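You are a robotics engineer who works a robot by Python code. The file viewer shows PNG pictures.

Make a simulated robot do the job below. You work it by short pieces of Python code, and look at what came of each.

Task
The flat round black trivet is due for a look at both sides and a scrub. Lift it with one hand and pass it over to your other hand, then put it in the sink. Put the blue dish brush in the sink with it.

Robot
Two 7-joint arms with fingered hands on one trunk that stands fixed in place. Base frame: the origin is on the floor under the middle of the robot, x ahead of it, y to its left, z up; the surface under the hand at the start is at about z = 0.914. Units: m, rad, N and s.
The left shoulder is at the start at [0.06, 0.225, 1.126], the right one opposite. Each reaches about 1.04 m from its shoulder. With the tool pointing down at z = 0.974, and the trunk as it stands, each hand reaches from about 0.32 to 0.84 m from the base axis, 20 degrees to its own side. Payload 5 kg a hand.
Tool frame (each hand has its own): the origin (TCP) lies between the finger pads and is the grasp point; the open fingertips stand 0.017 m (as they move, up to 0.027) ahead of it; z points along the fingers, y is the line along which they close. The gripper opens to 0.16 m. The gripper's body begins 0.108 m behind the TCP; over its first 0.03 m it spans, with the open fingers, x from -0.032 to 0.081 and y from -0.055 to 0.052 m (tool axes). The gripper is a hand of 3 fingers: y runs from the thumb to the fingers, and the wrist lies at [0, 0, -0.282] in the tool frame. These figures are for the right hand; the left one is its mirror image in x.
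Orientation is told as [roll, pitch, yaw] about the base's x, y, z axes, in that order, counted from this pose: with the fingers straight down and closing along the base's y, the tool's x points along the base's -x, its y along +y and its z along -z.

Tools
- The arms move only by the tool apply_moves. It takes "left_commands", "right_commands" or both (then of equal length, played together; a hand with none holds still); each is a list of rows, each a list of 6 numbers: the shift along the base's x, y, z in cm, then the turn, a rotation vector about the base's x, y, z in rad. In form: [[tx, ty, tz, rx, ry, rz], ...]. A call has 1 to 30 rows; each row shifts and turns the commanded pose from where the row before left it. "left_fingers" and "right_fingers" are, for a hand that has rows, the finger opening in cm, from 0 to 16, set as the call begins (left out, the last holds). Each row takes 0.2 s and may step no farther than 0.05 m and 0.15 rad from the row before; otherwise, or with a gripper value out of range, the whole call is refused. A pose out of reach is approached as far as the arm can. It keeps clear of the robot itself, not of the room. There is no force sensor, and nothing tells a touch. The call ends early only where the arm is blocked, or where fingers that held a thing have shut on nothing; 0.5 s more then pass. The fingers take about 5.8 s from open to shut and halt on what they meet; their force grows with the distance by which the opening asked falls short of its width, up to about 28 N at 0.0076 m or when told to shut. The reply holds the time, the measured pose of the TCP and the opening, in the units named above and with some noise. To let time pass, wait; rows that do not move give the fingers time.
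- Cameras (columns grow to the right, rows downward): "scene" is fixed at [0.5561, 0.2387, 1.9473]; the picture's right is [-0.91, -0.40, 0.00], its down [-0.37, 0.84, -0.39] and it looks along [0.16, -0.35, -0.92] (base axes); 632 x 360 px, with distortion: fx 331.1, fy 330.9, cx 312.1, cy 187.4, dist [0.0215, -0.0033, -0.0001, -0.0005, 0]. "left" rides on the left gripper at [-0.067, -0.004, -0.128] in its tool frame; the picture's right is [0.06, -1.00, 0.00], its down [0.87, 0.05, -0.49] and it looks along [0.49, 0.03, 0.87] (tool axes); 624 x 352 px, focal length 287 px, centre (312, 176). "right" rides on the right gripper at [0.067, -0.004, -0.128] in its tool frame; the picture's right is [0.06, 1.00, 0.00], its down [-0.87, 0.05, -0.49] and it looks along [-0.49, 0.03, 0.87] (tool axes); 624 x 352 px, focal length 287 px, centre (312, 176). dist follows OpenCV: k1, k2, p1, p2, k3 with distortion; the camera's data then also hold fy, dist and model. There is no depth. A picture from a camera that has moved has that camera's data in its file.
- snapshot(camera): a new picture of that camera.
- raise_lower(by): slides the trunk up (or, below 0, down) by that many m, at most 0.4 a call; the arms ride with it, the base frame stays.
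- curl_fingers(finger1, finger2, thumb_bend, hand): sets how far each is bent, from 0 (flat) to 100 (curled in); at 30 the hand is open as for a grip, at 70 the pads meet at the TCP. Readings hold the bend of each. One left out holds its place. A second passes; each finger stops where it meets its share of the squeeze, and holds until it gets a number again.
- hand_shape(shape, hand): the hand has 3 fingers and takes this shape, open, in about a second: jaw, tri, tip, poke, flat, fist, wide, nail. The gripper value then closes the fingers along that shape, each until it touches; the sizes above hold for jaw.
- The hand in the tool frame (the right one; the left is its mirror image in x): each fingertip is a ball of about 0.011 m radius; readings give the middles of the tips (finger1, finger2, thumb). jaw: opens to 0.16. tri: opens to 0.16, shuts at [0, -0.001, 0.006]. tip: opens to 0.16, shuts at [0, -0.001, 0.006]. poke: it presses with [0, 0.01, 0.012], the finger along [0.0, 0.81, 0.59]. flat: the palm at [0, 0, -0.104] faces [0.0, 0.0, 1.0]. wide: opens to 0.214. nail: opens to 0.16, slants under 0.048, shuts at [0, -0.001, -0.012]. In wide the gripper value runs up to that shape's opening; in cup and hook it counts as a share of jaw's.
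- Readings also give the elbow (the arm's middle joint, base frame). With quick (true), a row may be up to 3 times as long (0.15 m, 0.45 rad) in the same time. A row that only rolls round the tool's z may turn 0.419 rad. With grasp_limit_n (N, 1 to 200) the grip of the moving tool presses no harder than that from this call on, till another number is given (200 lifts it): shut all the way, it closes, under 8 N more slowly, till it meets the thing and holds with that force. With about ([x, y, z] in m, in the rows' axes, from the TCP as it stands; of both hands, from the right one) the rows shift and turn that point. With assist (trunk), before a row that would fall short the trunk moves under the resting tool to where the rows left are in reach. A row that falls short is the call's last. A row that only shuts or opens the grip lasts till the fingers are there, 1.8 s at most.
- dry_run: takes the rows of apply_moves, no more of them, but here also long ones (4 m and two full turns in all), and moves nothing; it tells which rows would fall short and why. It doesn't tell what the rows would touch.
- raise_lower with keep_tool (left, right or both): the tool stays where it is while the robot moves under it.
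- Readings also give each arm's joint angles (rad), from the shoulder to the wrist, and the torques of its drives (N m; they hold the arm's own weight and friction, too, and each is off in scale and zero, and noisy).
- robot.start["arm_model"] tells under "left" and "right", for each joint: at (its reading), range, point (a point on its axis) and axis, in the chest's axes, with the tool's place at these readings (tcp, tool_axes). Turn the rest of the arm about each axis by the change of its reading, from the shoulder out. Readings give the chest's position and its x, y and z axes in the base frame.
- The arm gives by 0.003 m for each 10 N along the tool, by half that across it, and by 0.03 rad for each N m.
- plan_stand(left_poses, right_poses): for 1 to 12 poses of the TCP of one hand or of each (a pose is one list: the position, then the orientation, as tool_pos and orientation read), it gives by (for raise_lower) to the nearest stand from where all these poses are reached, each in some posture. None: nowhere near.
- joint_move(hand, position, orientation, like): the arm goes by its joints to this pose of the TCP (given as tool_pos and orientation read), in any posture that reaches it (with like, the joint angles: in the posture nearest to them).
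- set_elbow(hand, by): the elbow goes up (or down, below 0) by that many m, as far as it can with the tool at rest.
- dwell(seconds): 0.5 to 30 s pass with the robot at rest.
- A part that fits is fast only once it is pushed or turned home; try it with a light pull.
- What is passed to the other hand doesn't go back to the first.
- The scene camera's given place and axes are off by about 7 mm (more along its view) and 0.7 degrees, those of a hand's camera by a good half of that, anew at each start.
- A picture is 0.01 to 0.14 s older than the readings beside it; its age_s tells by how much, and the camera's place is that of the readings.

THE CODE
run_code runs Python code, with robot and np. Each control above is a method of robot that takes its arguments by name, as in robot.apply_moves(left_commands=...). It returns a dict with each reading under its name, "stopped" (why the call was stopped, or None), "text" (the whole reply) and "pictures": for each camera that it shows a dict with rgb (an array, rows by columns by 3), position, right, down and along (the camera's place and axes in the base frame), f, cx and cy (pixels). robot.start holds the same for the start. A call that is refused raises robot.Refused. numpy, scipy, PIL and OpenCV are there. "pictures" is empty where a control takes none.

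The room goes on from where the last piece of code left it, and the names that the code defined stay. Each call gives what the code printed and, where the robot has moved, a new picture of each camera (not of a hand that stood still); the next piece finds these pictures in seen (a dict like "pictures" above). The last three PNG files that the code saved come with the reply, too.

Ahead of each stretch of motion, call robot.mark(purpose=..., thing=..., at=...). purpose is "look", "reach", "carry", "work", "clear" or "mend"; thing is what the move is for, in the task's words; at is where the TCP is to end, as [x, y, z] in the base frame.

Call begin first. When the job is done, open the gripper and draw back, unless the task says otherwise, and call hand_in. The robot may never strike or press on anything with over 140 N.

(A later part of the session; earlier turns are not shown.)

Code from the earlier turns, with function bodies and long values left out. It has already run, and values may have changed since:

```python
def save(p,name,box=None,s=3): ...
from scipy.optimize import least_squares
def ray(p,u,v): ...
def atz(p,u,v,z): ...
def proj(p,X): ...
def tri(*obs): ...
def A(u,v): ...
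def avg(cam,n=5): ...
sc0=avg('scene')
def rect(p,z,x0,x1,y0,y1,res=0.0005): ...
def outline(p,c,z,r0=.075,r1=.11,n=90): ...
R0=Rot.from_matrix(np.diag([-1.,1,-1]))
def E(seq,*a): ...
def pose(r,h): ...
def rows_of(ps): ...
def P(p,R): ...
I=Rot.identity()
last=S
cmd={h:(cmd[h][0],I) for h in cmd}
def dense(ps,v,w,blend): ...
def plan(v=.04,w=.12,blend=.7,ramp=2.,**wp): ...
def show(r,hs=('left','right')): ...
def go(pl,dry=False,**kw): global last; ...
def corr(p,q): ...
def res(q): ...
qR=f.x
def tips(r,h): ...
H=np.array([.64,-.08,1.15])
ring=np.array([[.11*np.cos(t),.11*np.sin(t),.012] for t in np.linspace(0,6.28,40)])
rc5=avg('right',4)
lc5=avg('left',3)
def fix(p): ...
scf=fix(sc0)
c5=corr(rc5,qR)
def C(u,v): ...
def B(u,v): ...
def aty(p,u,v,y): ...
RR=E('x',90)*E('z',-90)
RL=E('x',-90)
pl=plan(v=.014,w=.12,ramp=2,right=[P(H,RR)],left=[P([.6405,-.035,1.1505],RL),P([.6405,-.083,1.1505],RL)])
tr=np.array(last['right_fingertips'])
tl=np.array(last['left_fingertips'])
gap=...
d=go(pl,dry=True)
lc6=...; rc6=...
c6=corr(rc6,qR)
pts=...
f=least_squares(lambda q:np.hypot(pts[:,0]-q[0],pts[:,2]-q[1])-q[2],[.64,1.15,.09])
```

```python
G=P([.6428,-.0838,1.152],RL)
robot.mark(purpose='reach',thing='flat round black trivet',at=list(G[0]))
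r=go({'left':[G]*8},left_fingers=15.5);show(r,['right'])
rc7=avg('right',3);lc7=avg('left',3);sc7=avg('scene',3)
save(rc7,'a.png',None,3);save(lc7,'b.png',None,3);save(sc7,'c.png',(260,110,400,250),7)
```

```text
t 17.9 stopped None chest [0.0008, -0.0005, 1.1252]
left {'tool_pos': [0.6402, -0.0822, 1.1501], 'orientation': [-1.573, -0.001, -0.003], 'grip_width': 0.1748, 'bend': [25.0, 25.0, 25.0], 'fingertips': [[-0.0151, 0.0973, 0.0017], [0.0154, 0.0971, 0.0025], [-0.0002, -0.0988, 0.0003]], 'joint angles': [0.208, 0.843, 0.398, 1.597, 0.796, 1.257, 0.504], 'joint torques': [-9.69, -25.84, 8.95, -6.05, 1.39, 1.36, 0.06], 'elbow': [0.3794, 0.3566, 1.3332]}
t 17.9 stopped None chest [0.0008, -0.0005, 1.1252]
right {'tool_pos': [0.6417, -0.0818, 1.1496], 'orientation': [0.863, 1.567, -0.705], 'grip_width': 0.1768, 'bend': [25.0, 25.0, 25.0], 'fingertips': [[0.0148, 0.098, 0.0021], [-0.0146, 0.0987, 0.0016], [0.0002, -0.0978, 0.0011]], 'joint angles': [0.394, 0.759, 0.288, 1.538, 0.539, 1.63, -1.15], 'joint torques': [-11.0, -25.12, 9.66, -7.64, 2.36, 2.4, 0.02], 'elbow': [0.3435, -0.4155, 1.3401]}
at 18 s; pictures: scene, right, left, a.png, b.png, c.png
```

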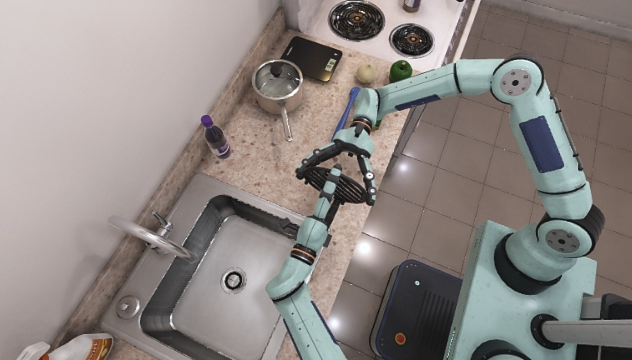

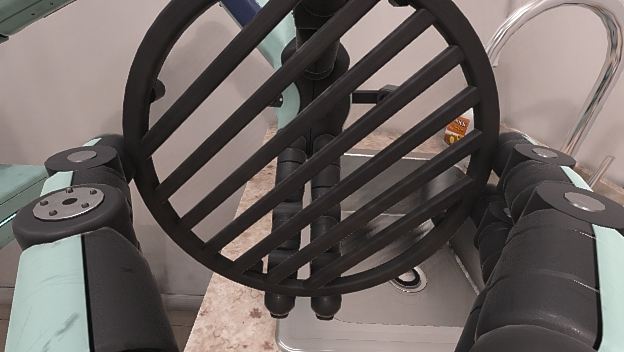

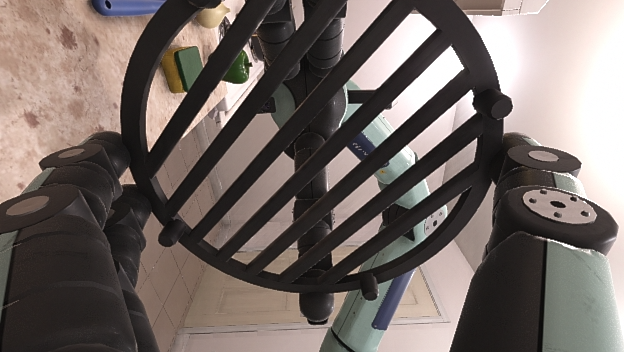

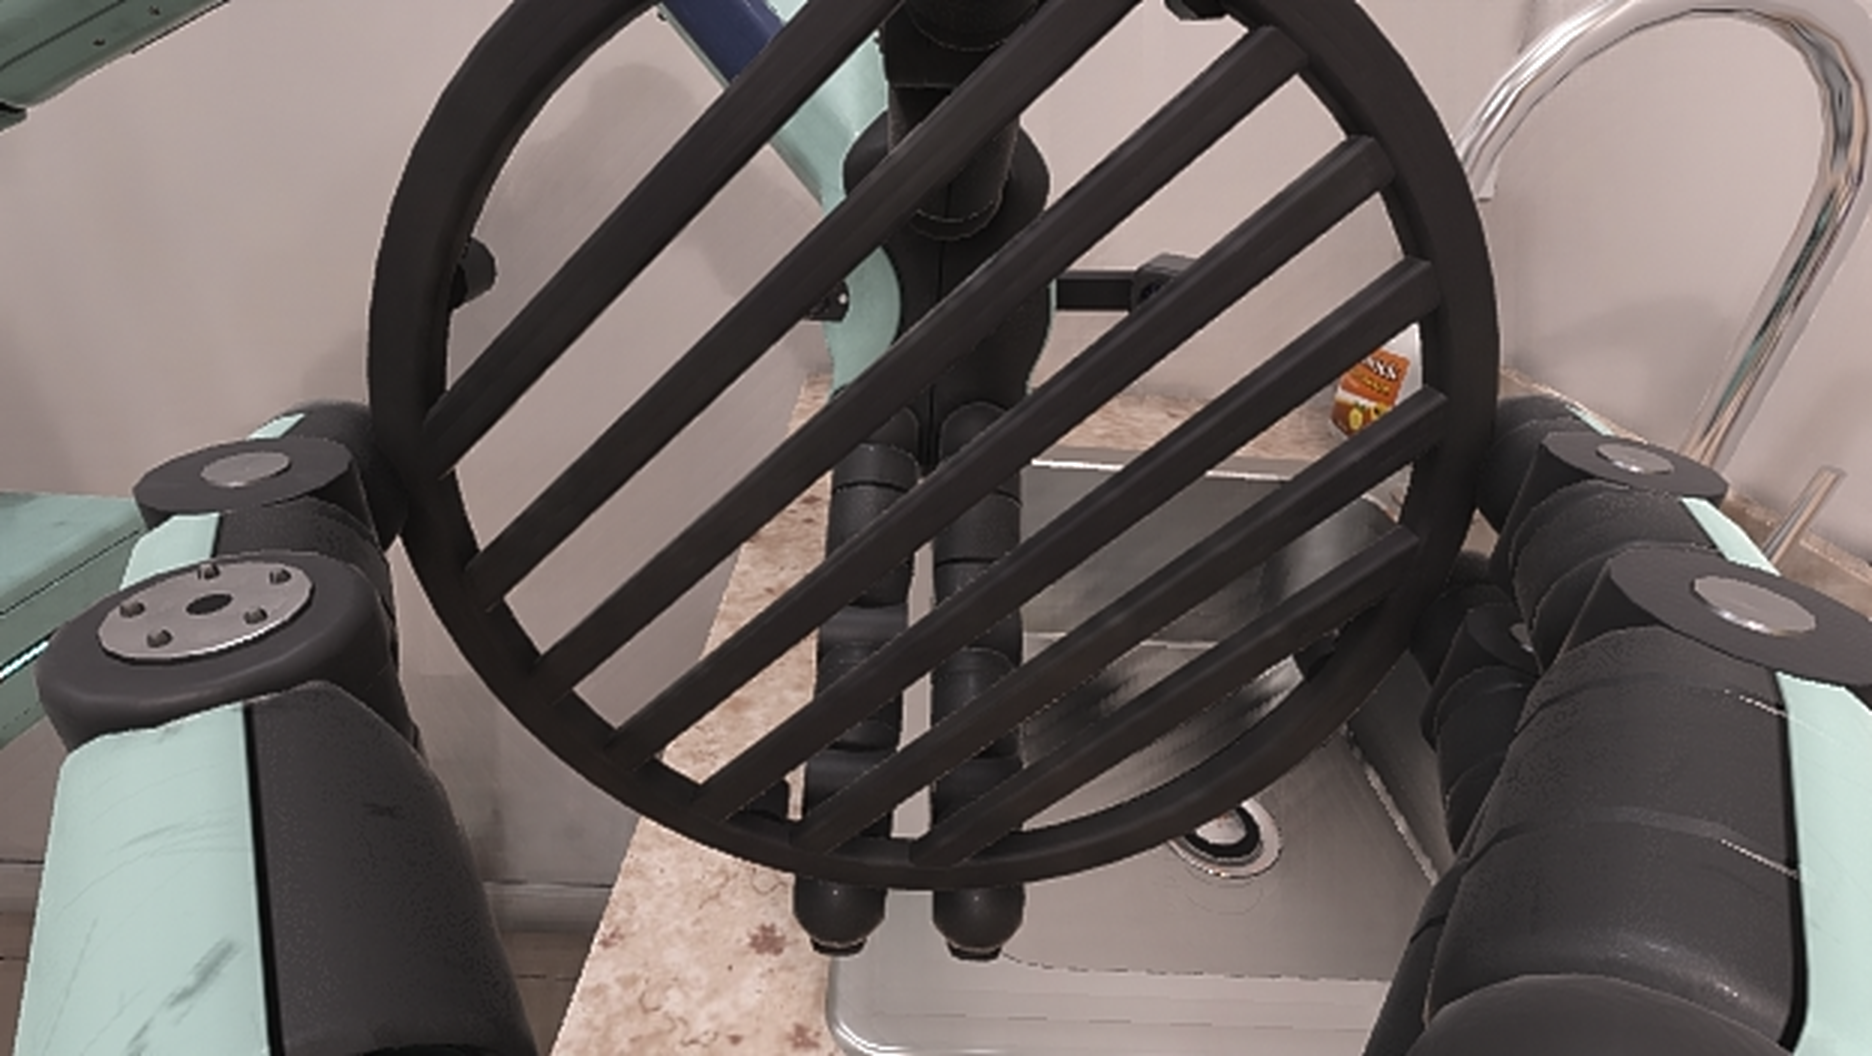

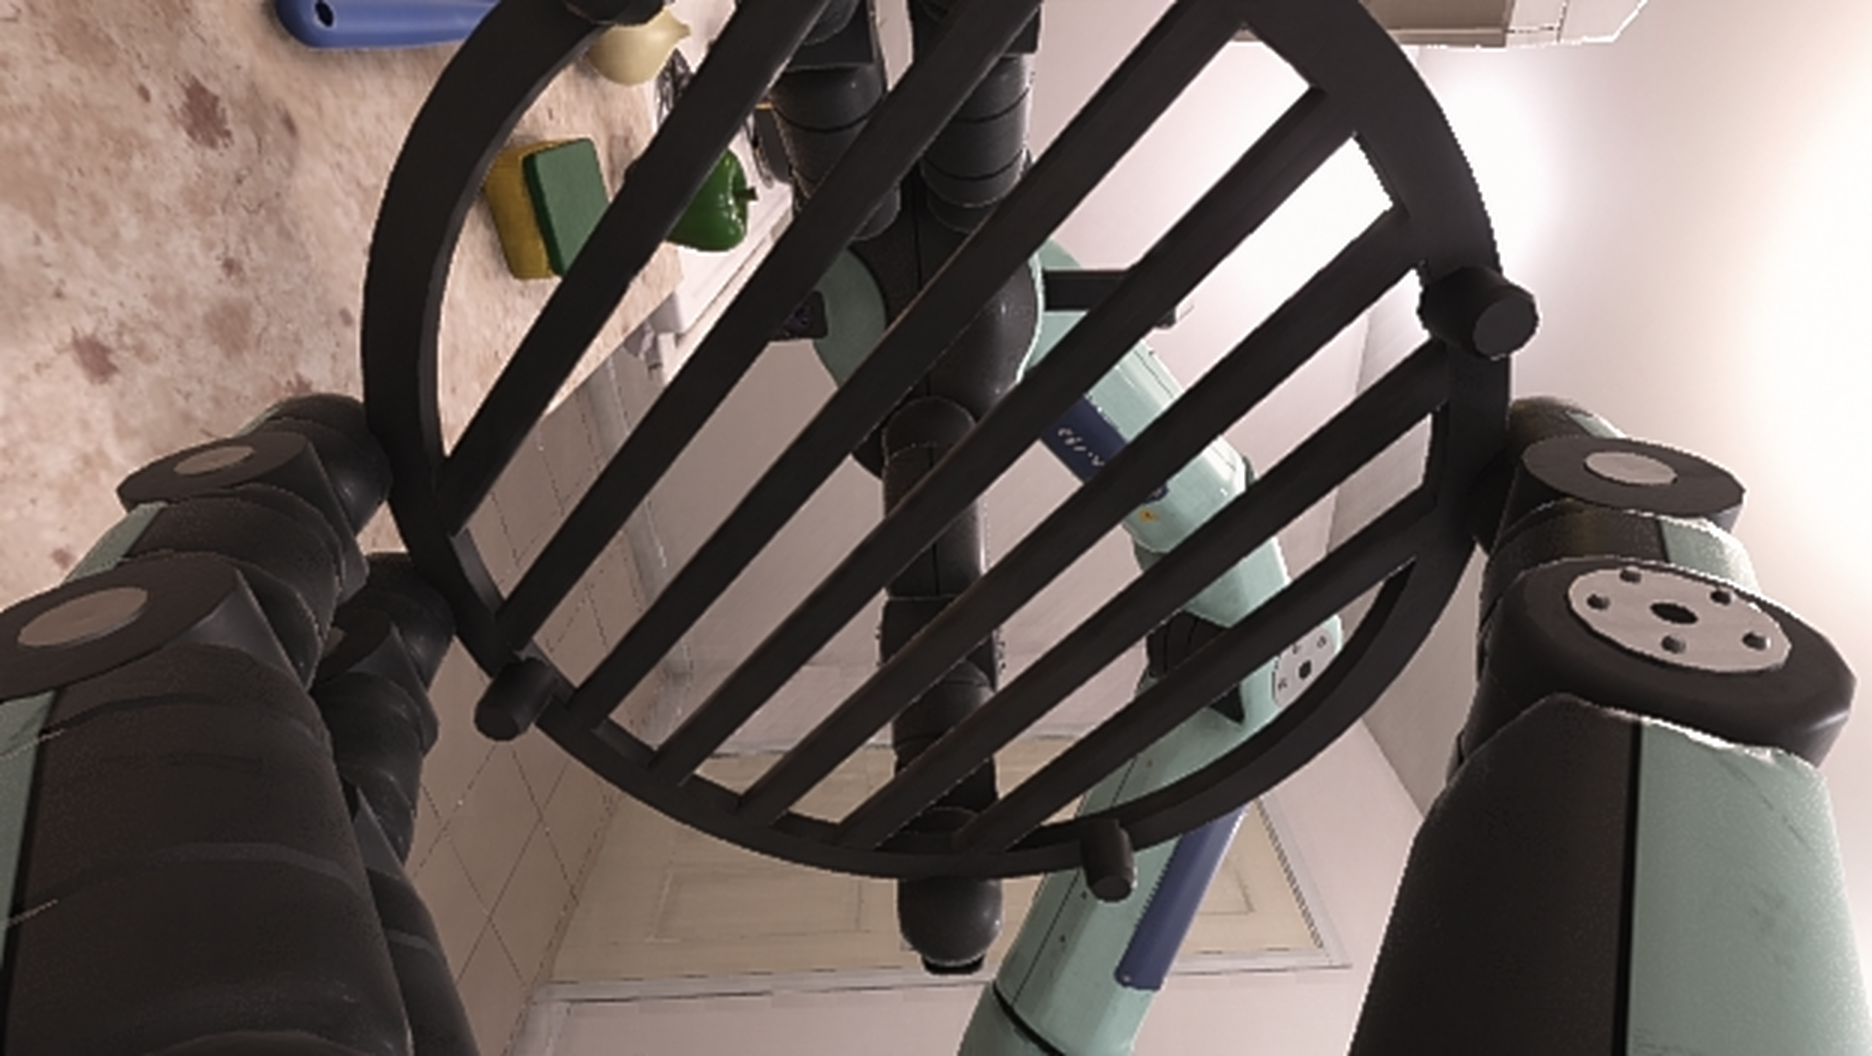

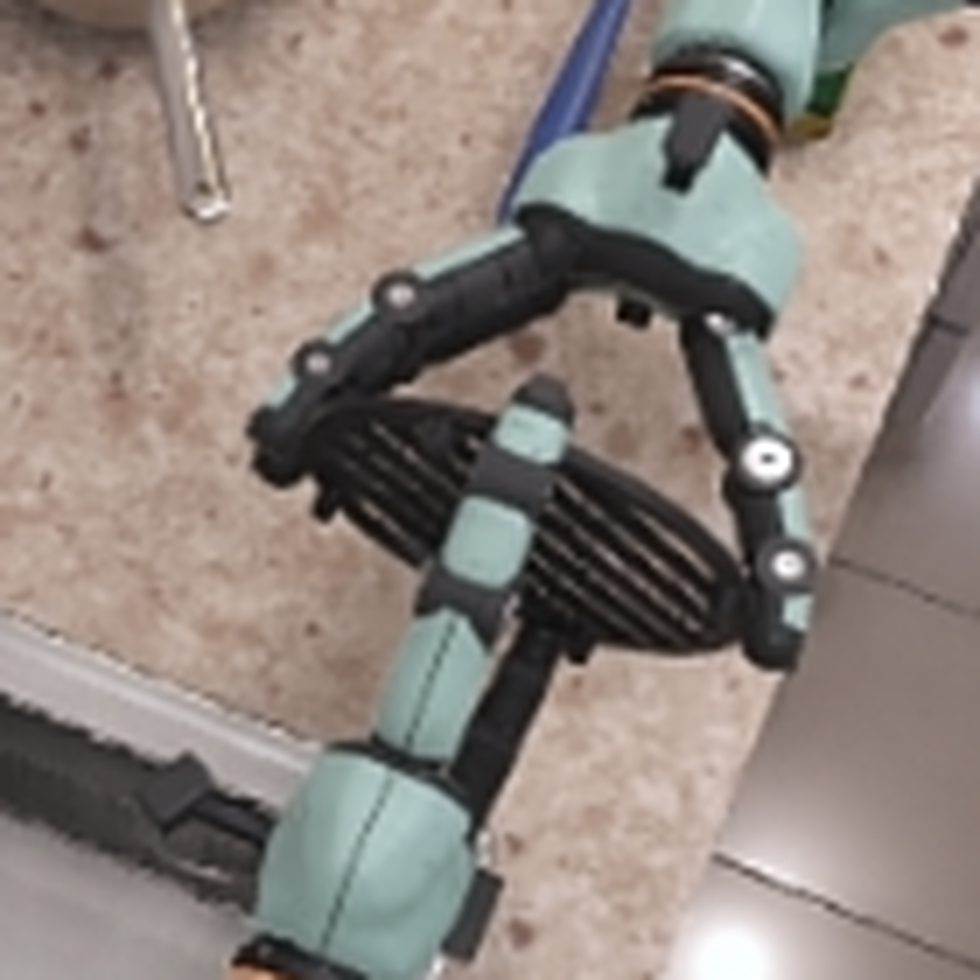

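```python
robot.mark(purpose='clear',thing='flat round black trivet',at=[.64,-.13,1.15])
pl=plan(v=.02,right=[P([.64,-.13,1.15],RR)])
pl['right']=[cmd['right']]*4+pl['right']
r=go(pl,right_fingers=20.0);show(r,['left'])
lc8=avg('left',3);rc8=avg('right',3);save(lc8,'b.png',None,3)
```

```text
t 20.9 stopped None chest [0.0009, -0.0005, 1.1252]
right {'tool_pos': [0.6398, -0.1299, 1.1502], 'orientation': [1.105, 1.567, -0.464], 'grip_width': 0.1987, 'bend': [15.0, 15.0, 0.0], 'fingertips': [[0.0152, 0.1094, -0.0068], [-0.015, 0.1099, -0.0072], [0.0001, -0.1123, -0.0097]], 'joint angles': [0.468, 0.759, 0.293, 1.482, 0.443, 1.738, -1.168], 'joint torques': [-8.67, -23.47, 7.4, -7.61, 1.44, 1.44, -0.02], 'elbow': [0.3355, -0.4372, 1.332]}
t 20.9 stopped None chest [0.0009, -0.0005, 1.1252]
left {'tool_pos': [0.6427, -0.0831, 1.152], 'orientation': [-1.573, -0.001, -0.003], 'grip_width': 0.1742, 'bend': [25.0, 25.0, 25.0], 'fingertips': [[-0.0156, 0.0973, 0.0037], [0.0154, 0.0971, 0.0025], [-0.0004, -0.0984, 0.0011]], 'joint angles': [0.208, 0.845, 0.398, 1.597, 0.796, 1.257, 0.504], 'joint torques': [-9.91, -27.7, 10.66, -7.3, 2.05, 2.31, 0.05], 'elbow': [0.3794, 0.3566, 1.3332]}
at 21 s; pictures: scene, right, b.png
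```

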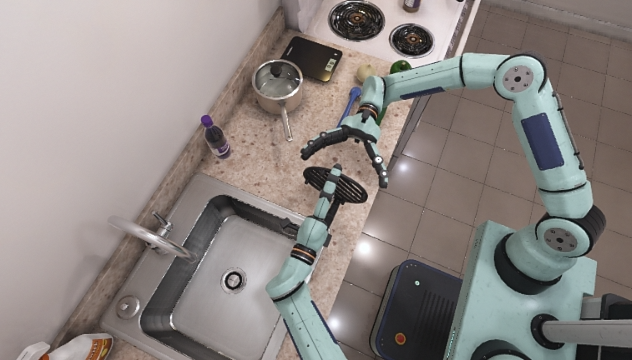

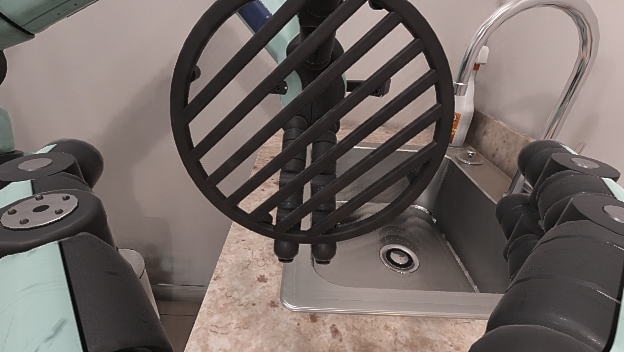

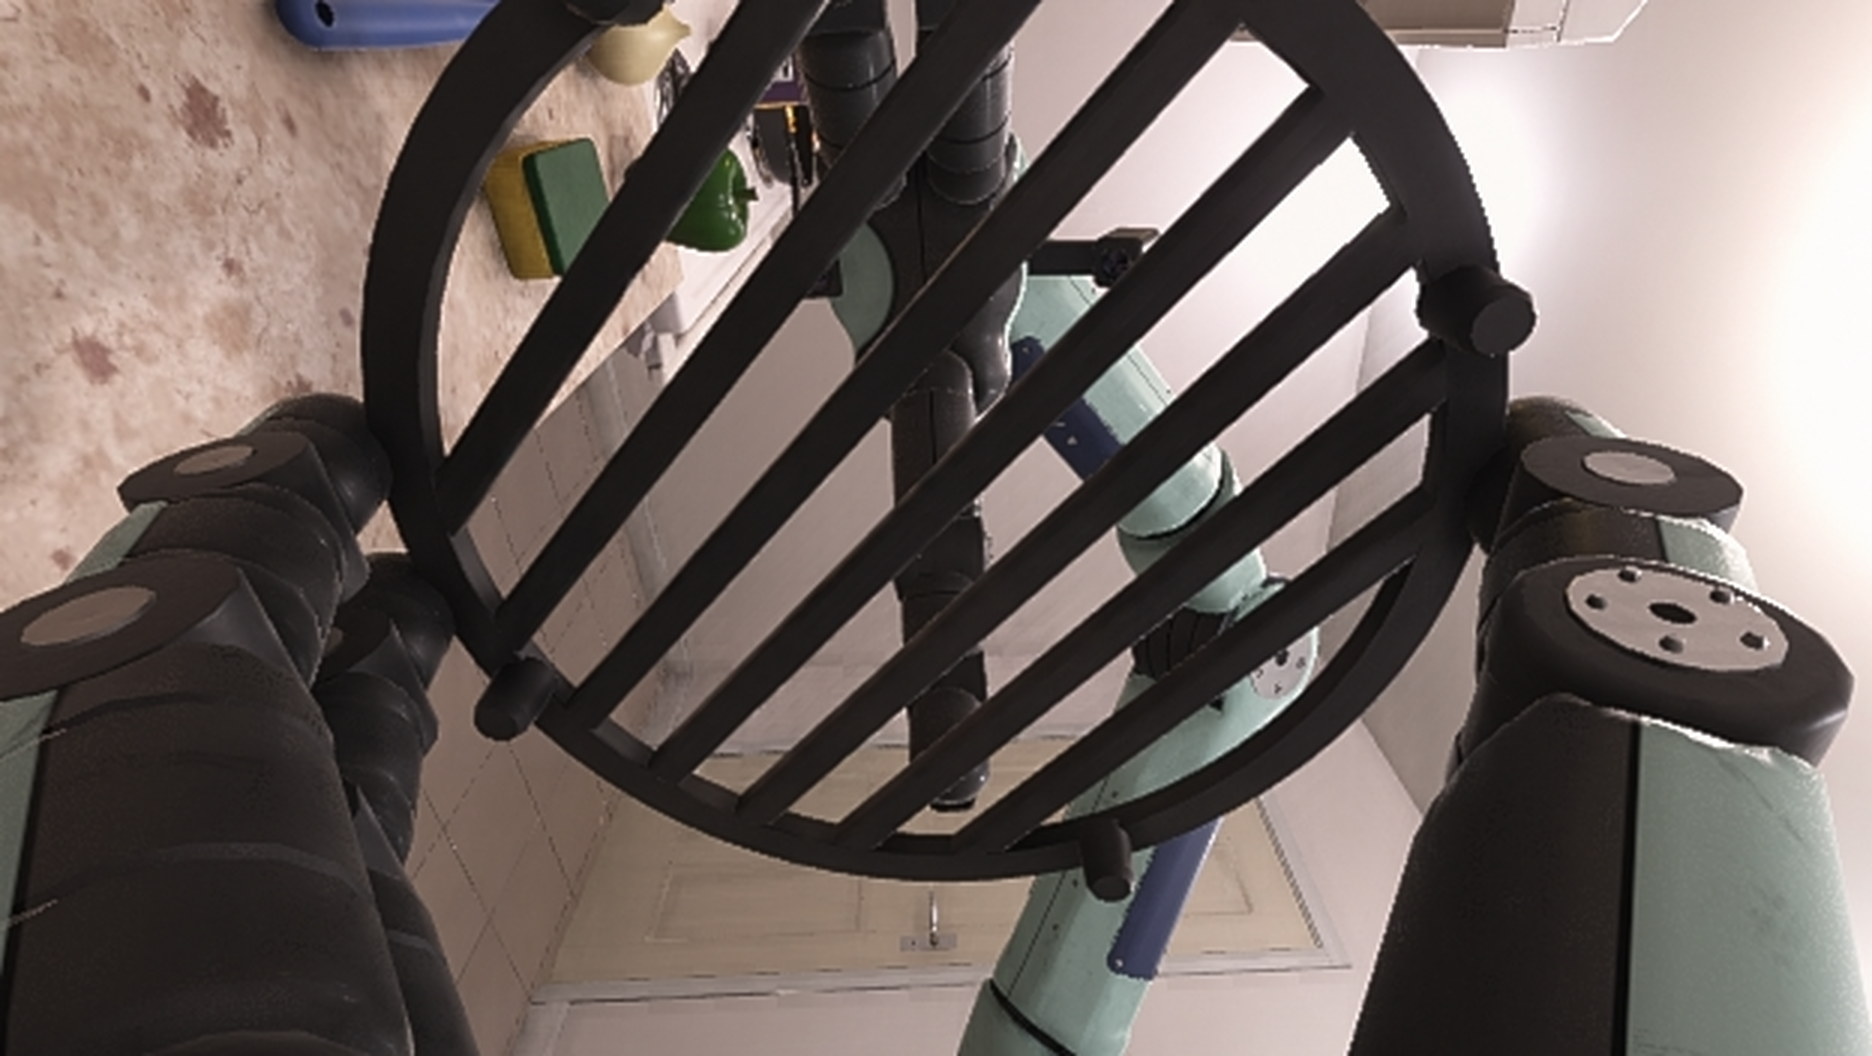

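```python
c8=corr(rc8,qR)
for u,v in [(454,92),(465,95),(464,55),(482,25),(510,0)]: print('faucet',aty(c8,u,v,.228))
print('drain',tri((scf,*C(861,723)),(c8,399,258.5)))
pl=plan(v=.032,w=.10,ramp=3,blend=1.8,left=[P([.74,.28,1.04],I),P([.785,.29,.83],I)])
for p,R in pl['left']:
    T=R*R0;rg=p+T.apply(ring)
    print(p,'cam',p+T.apply([-.085,0,-.135]),'wrist',p+T.apply([0,0,-.282]),'ring zmin %.3f x %.3f %.3f'%(rg[:,2].min(),rg[:,0].min(),rg[:,0].max()))
d=go(pl,dry=True)
save(rc8,'a.png',(260,0,624,352),4)
```

```text
faucet [0.8853 0.228  1.1235]
faucet [0.9055 0.228  1.1198]
faucet [0.8834 0.228  1.1811]
faucet [0.897  0.228  1.2241]
faucet [0.9263 0.228  1.2583]
drain (array([0.8731, 0.2251, 0.7426]), [0.0003, 0.0003])
[ 0.6438 -0.0801  1.1508] cam [0.7288 0.0549 1.153 ] wrist [0.6438 0.2019 1.1554] ring zmin 1.041 x 0.534 0.753
[ 0.6468 -0.0689  1.1474] cam [0.7318 0.0658 1.1561] wrist [0.6468 0.2125 1.1655] ring zmin 1.037 x 0.537 0.756
[ 0.6517 -0.0504  1.1417] cam [0.7367 0.0832 1.1611] wrist [0.6517 0.2286 1.1822] ring zmin 1.031 x 0.542 0.761
[ 0.6578 -0.0278  1.1348] cam [0.7428 0.1033 1.1671] wrist [0.6578 0.246  1.2023] ring zmin 1.025 x 0.548 0.767
[ 0.6638 -0.0051  1.1278] cam [0.7488 0.1221 1.1728] wrist [0.6638 0.2607 1.2217] ring zmin 1.020 x 0.554 0.773
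[0.6699 0.0175 1.1208] cam [0.7549 0.1398 1.178 ] wrist [0.6699 0.273  1.2403] ring zmin 1.016 x 0.560 0.780
[0.6759 0.0402 1.1138] cam [0.7609 0.1563 1.1827] wrist [0.6759 0.2827 1.2577] ring zmin 1.013 x 0.566 0.786
[0.682  0.0628 1.1069] cam [0.767  0.1716 1.1867] wrist [0.682  0.2902 1.2737] ring zmin 1.011 x 0.572 0.792
[0.688  0.0855 1.0999] cam [0.773 0.186 1.19 ] wrist [0.688  0.2954 1.2881] ring zmin 1.010 x 0.578 0.798
[0.6941 0.1081 1.0929] cam [0.7791 0.1994 1.1924] wrist [0.6941 0.2987 1.3007] ring zmin 1.010 x 0.584 0.804
[0.7001 0.1308 1.0859] cam [0.7851 0.2119 1.1939] wrist [0.7001 0.3002 1.3114] ring zmin 1.010 x 0.590 0.810
[0.7062 0.1534 1.079 ] cam [0.7912 0.2236 1.1943] wrist [0.7062 0.3    1.3199] ring zmin 1.012 x 0.596 0.816
[0.7122 0.176  1.0719] cam [0.7972 0.2346 1.1935] wrist [0.7122 0.2984 1.3259] ring zmin 1.013 x 0.602 0.822
[0.7183 0.1983 1.0646] cam [0.8033 0.245  1.1913] wrist [0.7183 0.2958 1.3292] ring zmin 1.015 x 0.608 0.828
[0.7244 0.2199 1.0565] cam [0.8094 0.2546 1.187 ] wrist [0.7244 0.2924 1.329 ] ring zmin 1.017 x 0.614 0.834
[0.7305 0.2398 1.0464] cam [0.8155 0.2633 1.1793] wrist [0.7305 0.2888 1.3241] ring zmin 1.015 x 0.620 0.840
[0.7367 0.2565 1.0328] cam [0.8217 0.2706 1.1671] wrist [0.7367 0.2859 1.3133] ring zmin 1.009 x 0.627 0.846
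[0.743  0.269  1.0145] cam [0.828  0.2762 1.1493] wrist [0.743  0.2841 1.2961] ring zmin 0.997 x 0.633 0.853
[0.7494 0.2771 0.9913] cam [0.8344 0.2802 1.1263] wrist [0.7494 0.2836 1.2733] ring zmin 0.977 x 0.639 0.859
[0.7558 0.2818 0.9644] cam [0.8408 0.2828 1.0994] wrist [0.7558 0.284  1.2464] ring zmin 0.951 x 0.646 0.865
[0.7624 0.2845 0.9352] cam [0.8474 0.2848 1.0702] wrist [0.7624 0.2851 1.2172] ring zmin 0.923 x 0.652 0.872
[0.7689 0.2863 0.9051] cam [0.8539 0.2864 1.0401] wrist [0.7689 0.2865 1.1871] ring zmin 0.893 x 0.659 0.879
[0.7754 0.2879 0.8746] cam [0.8604 0.2879 1.0096] wrist [0.7754 0.2879 1.1566] ring zmin 0.863 x 0.665 0.885
[0.7808 0.2891 0.8498] cam [0.8658 0.2891 0.9848] wrist [0.7808 0.2891 1.1318] ring zmin 0.838 x 0.671 0.890
[0.7839 0.2898 0.8349] cam [0.8689 0.2898 0.9699] wrist [0.7839 0.2898 1.1169] ring zmin 0.823 x 0.674 0.894
[0.785 0.29  0.83 ] cam [0.87  0.29  0.965] wrist [0.785 0.29  1.112] ring zmin 0.818 x 0.675 0.895
26 rows: every row is in reach
left fingertips at the last pose, as now bent (base frame): [[0.799, 0.388, 0.826], [0.769, 0.387, 0.827], [0.784, 0.192, 0.828]]
at 21 s; pictures: scene, a.png
```

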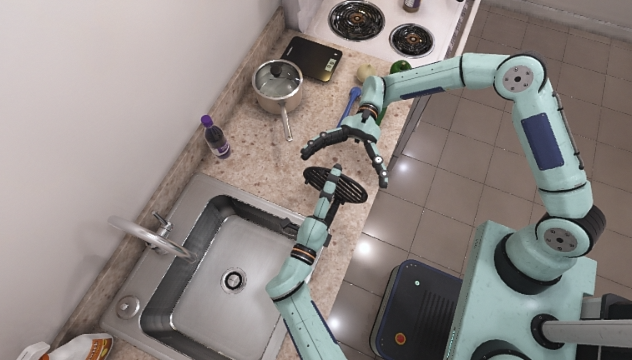

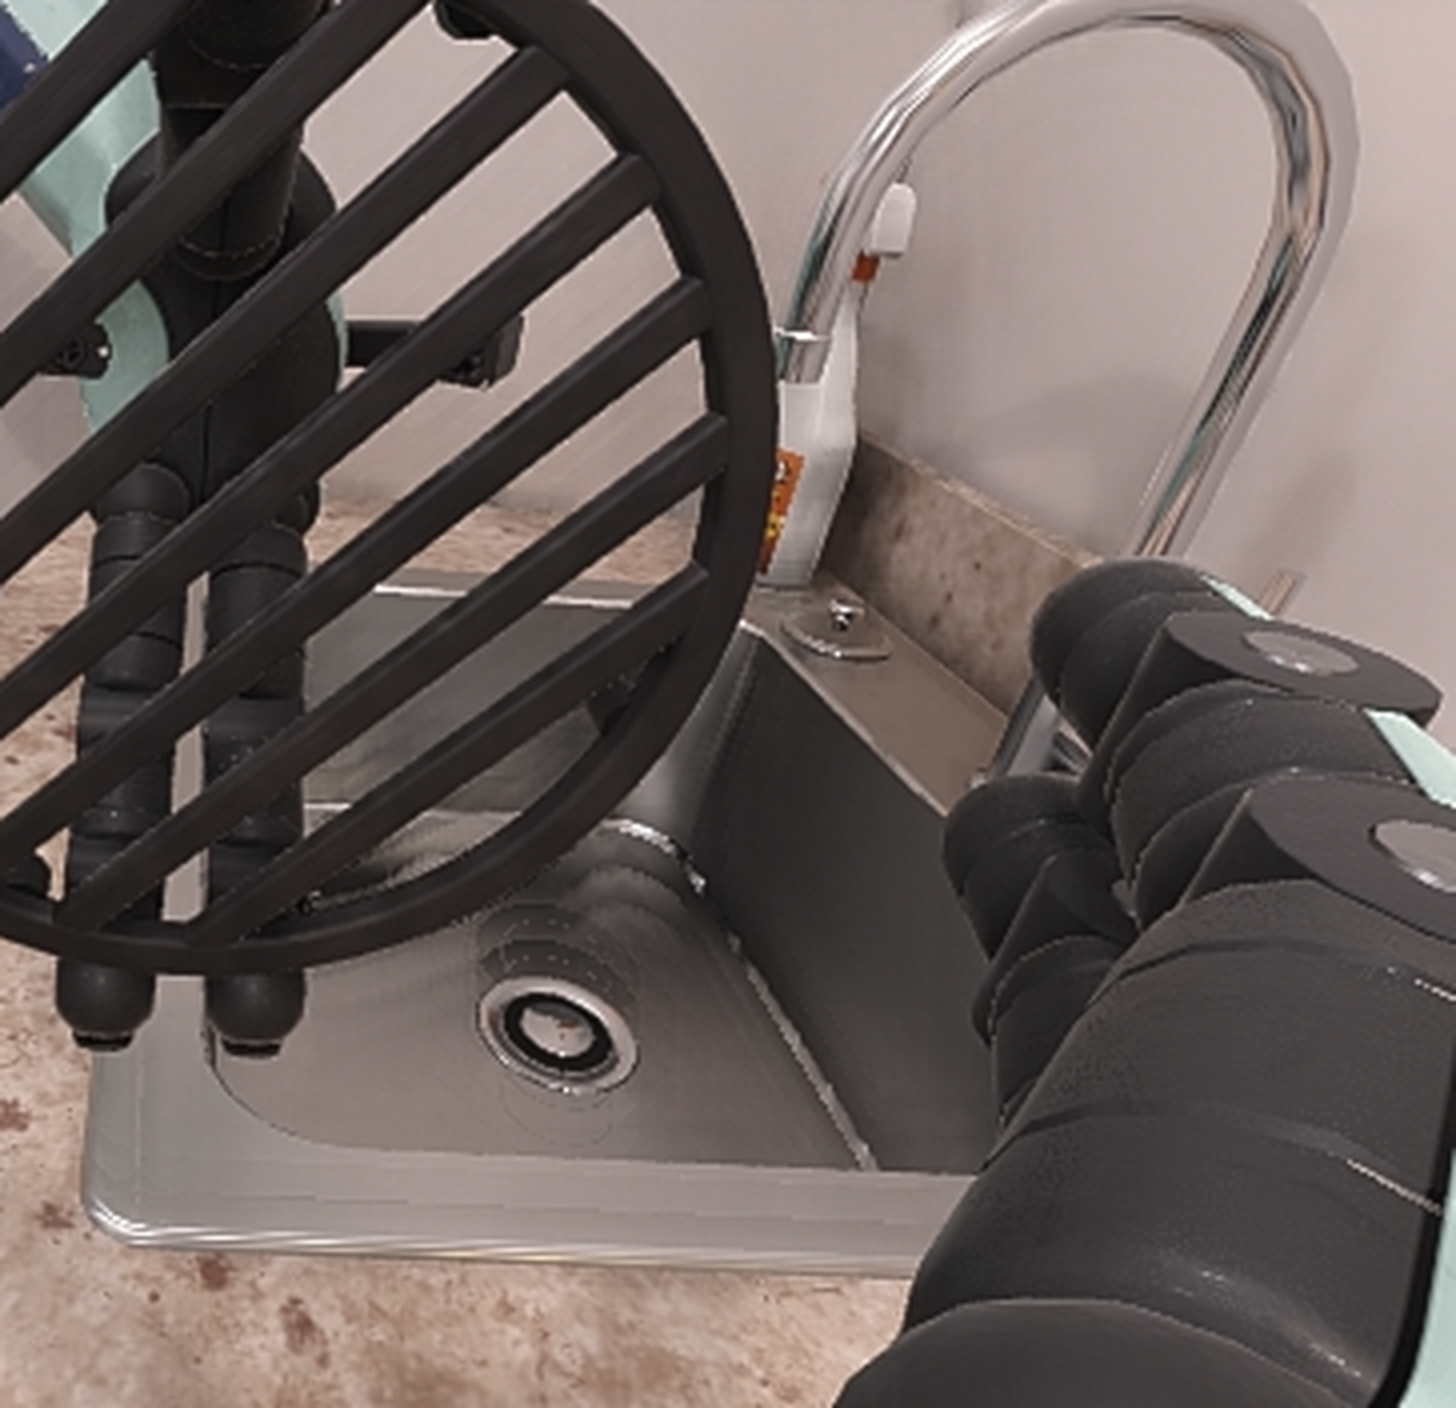

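```python
pl=plan(v=.032,w=.10,ramp=3,blend=1.8,left=[P([.768,.29,1.04],I),P([.787,.295,.81],I)])
d=go(pl,dry=True)
if 'every row is in reach' in d['text']:
    robot.mark(purpose='carry',thing='flat round black trivet',at=[.787,.295,.755])
    r=go(pl);show(r,['right'])
    lc9=avg('left',3);rc9=avg('right',3);sc9=avg('scene',3)
    save(rc9,'a.png',None,3);save(lc9,'b.png',None,3)
```

```text
26 rows: every row is in reach
left fingertips at the last pose, as now bent (base frame): [[0.8, 0.393, 0.807], [0.77, 0.393, 0.808], [0.785, 0.198, 0.809]]
t 27.3 stopped None chest [0.0009, -0.0003, 1.1252]
left {'tool_pos': [0.784, 0.2962, 0.8103], 'orientation': [0.001, 0.001, 0.0], 'grip_width': 0.1739, 'bend': [27.0, 27.0, 24.0], 'fingertips': [[-0.015, 0.0952, 0.0028], [0.0148, 0.0956, 0.0035], [-0.0007, -0.0998, -0.0002]], 'joint angles': [0.002, 1.234, -0.304, 0.777, -0.436, 1.312, 1.133], 'joint torques': [-12.71, -35.41, 0.06, -10.61, 0.01, -0.32, 0.07], 'elbow': [0.4511, 0.2714, 1.2097]}
t 27.3 stopped None chest [0.0009, -0.0003, 1.1252]
right {'tool_pos': [0.6415, -0.1309, 1.1503], 'orientation': [1.109, 1.568, -0.463], 'grip_width': 0.1987, 'bend': [15.0, 15.0, 0.0], 'fingertips': [[0.0152, 0.1094, -0.0068], [-0.015, 0.1099, -0.0072], [0.0001, -0.1123, -0.0097]], 'joint angles': [0.466, 0.759, 0.293, 1.48, 0.443, 1.738, -1.166], 'joint torques': [-9.21, -23.81, 7.36, -7.22, 1.49, 1.4, 0.01], 'elbow': [0.3355, -0.4372, 1.332]}
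at 27 s; pictures: scene, left, a.png, b.png
```

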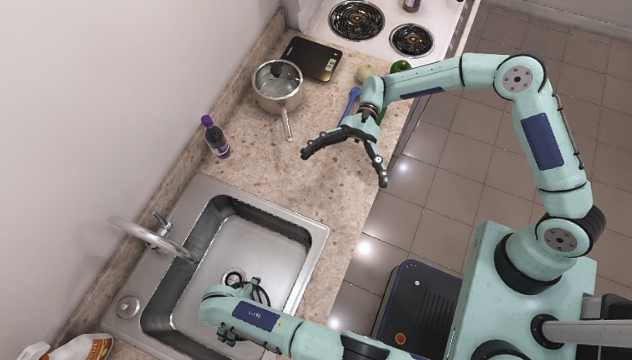

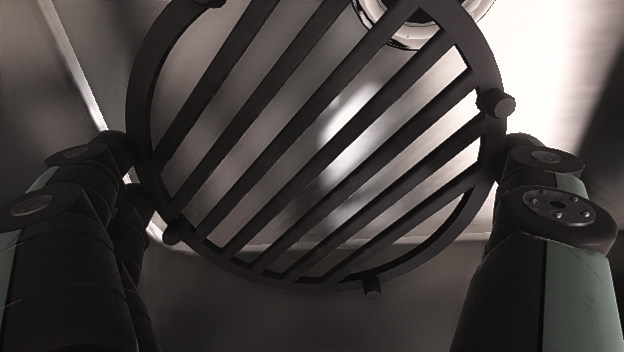

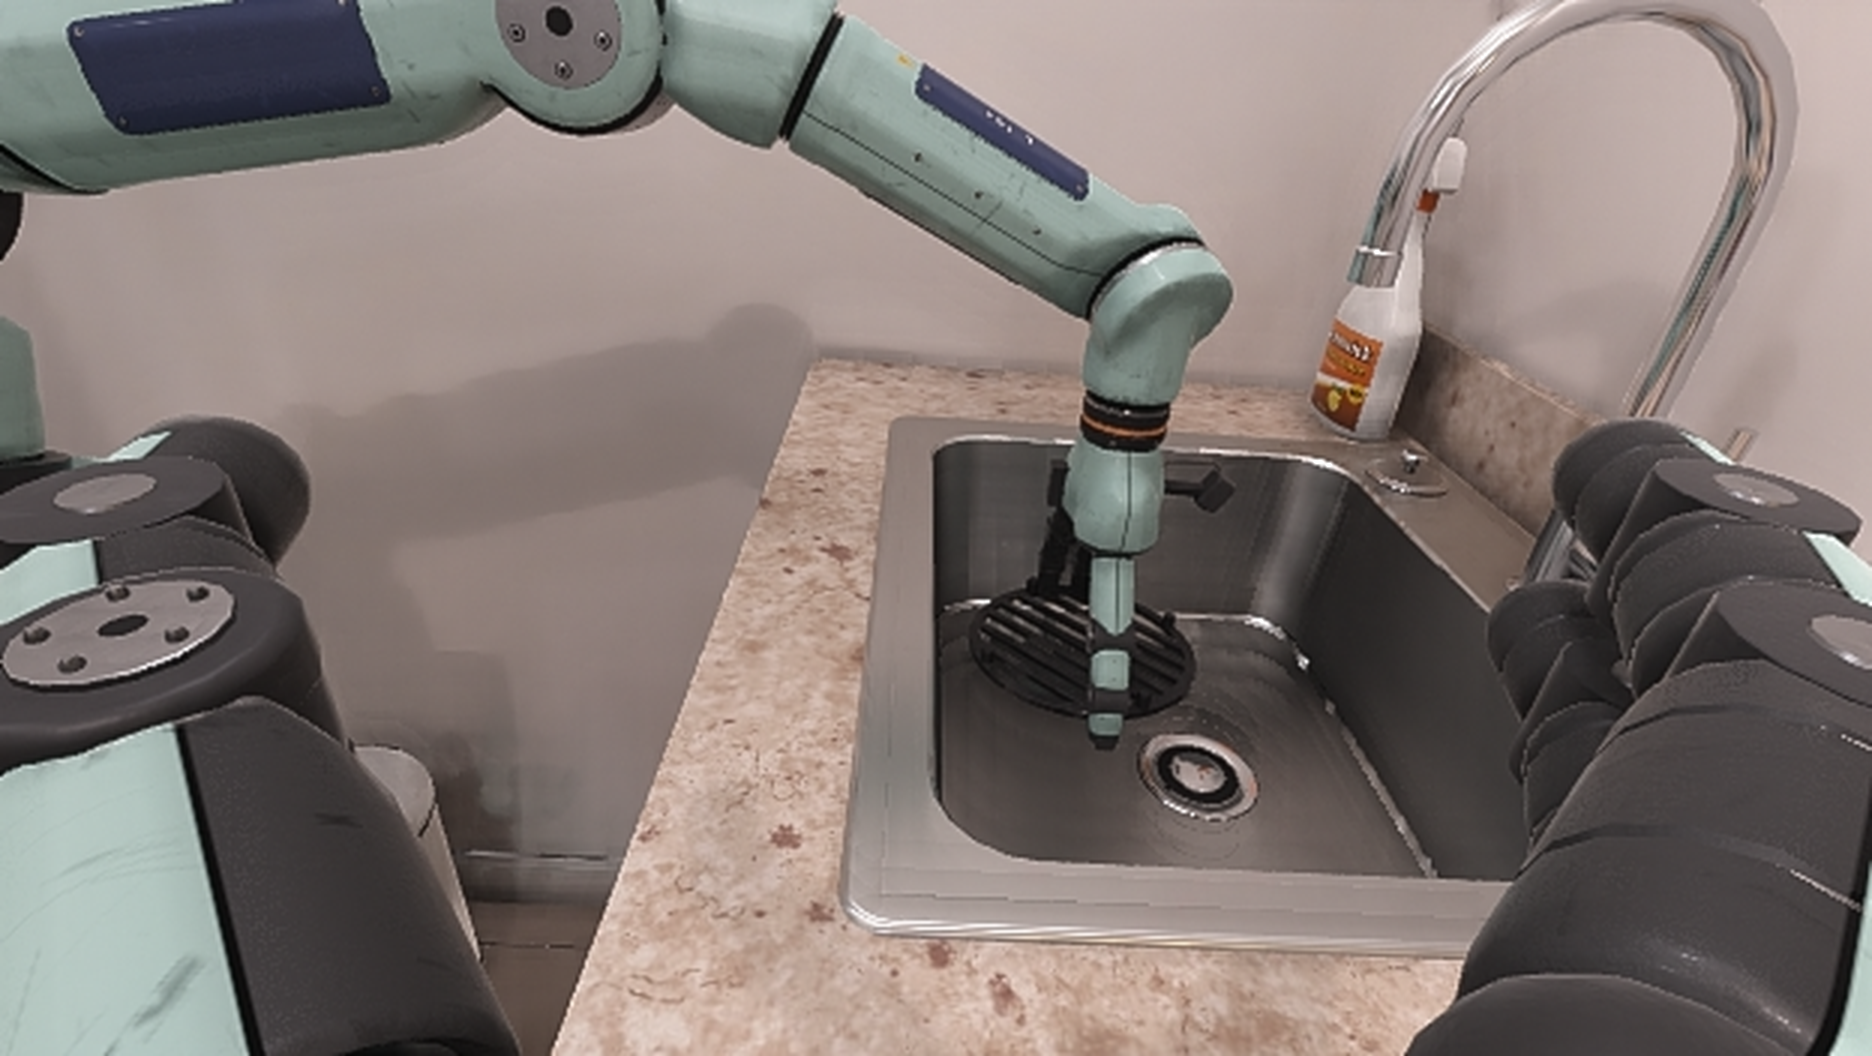

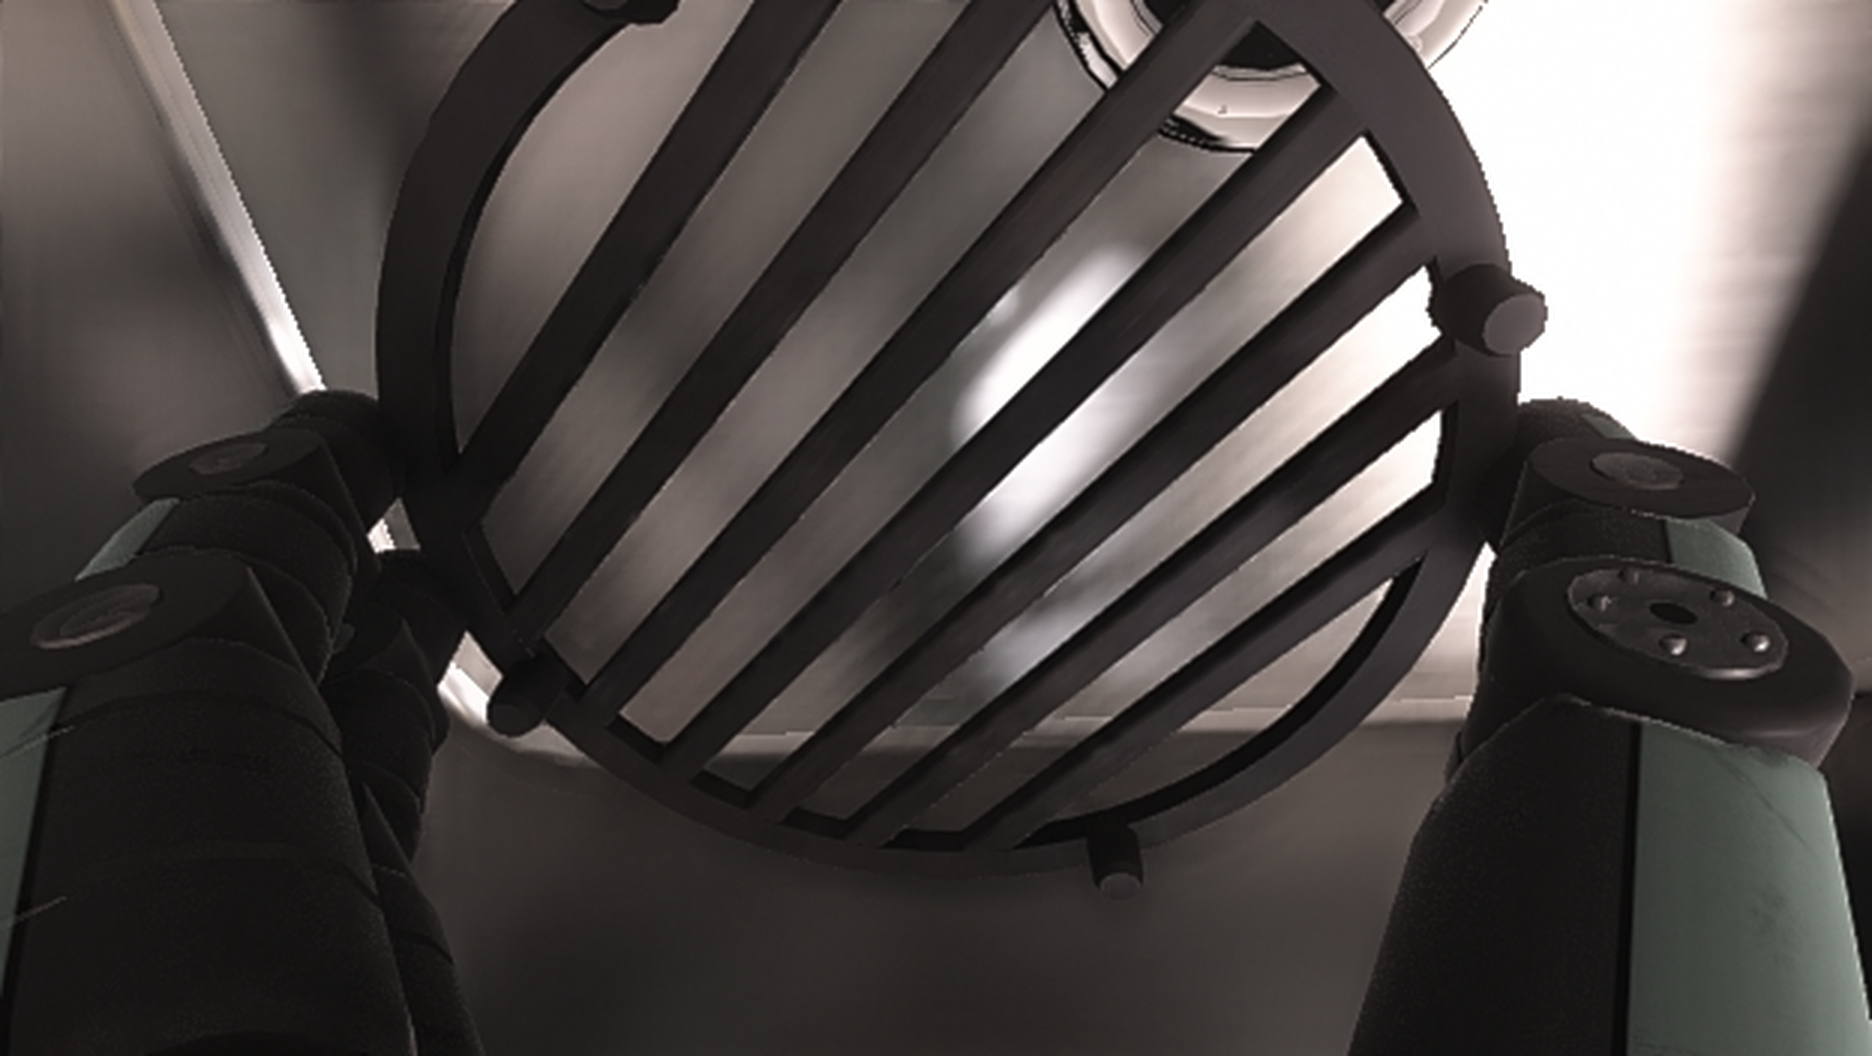

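```python
c9=corr(rc9,qR)
print('left thumb in right cam',proj(c9,tips(last,'left')[2])*3, 'wrist ring', proj(c9,np.array(last['left_tool_pos'])+[0,0,.19])*3)
obs=[(lc9,[(u/3,v/3) for u,v in [(1056,3),(1076,55),(1105,93),(1162,135),(1245,152),(1440,67),(1485,8)]]),
(c9,[(u/3,v/3) for u,v in [(1136,765),(1190,731),(1260,787),(1207,821),(1158,803),(1240,750)]]),
(scf,[C(u,v) for u,v in [(781,728),(862,643),(941,718),(858,806)]])]
for z in (.73,.735,.74,.745,.75):
    o=[]
    for p,uv in obs:
        pts=np.array([atz(p,u,v,z)[:2] for u,v in uv])
        o.append(least_squares(lambda q:np.hypot(*(pts-q[:2]).T)-q[2],[.87,.22,.05]).x)
    print(z,*o)
print(atz(lc9,900/3,753/3,.745),atz(lc9,1400/3,722/3,.745),atz(lc9,200/3,170/3,.745))
for x in (.785,.78): d=go(plan(v=.012,left=[P([x,.295,.75],I)]),dry=True)
```

```text
left thumb in right cam [[1104.6151  729.8939]] wrist ring [[1122.174   423.2292]]
0.73 [0.8743 0.2209 0.0497] [0.8799 0.2412 0.0497] [0.876  0.2249 0.047 ]
0.735 [0.8737 0.2226 0.0485] [0.8775 0.236  0.0492] [0.8747 0.225  0.0468]
0.74 [0.8732 0.2243 0.0473] [0.875  0.2309 0.0487] [0.8734 0.2251 0.0466]
0.745 [0.8726 0.226  0.0461] [0.8725 0.2258 0.0482] [0.8721 0.2252 0.0464]
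0.75 [0.8721 0.2277 0.0449] [0.8701 0.2207 0.0477] [0.8708 0.2253 0.0462]
[0.6638 0.3145 0.745 ] [0.6669 0.1653 0.745 ] [0.837  0.4471 0.745 ]
8 rows: every row is in reach
left fingertips at the last pose, as now bent (base frame): [[0.799, 0.391, 0.747], [0.769, 0.391, 0.747], [0.784, 0.196, 0.75]]
8 rows: every row is in reach
left fingertips at the last pose, as now bent (base frame): [[0.793, 0.391, 0.747], [0.763, 0.391, 0.747], [0.778, 0.196, 0.75]]
at 27 s; pictures: scene
```

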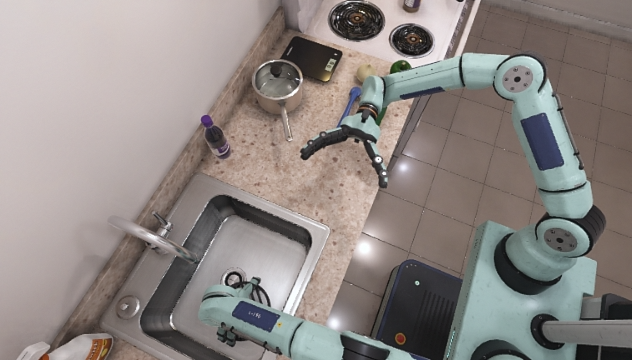

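```python
robot.mark(purpose='carry',thing='flat round black trivet',at=[.785,.297,.7565])
r=go(plan(v=.013,ramp=3,left=[P([.785,.297,.7565],I)]))
print(tips(r,'left'))
lc10=avg('left',3);rc10=avg('right',4)
save(rc10,'a.png',(290,150,460,300),8);save(lc10,'b.png',None,3)
```

```text
t 29.1 stopped None chest [0.0008, -0.0004, 1.1252]
left {'tool_pos': [0.7822, 0.2977, 0.7568], 'orientation': [0.001, 0.001, 0.0], 'grip_width': 0.1739, 'bend': [27.0, 27.0, 24.0], 'fingertips': [[-0.015, 0.0952, 0.0028], [0.0148, 0.0956, 0.0035], [-0.0007, -0.0998, -0.0002]], 'joint angles': [0.033, 1.312, -0.298, 0.749, -0.414, 1.243, 1.154], 'joint torques': [-12.35, -35.42, -0.02, -10.33, 0.06, -0.3, 0.08], 'elbow': [0.4563, 0.2683, 1.179]}
[[0.7972 0.3929 0.7541]
 [0.7674 0.3933 0.7534]
 [0.7829 0.1979 0.7569]]
at 29 s; pictures: scene, left, a.png, b.png
```

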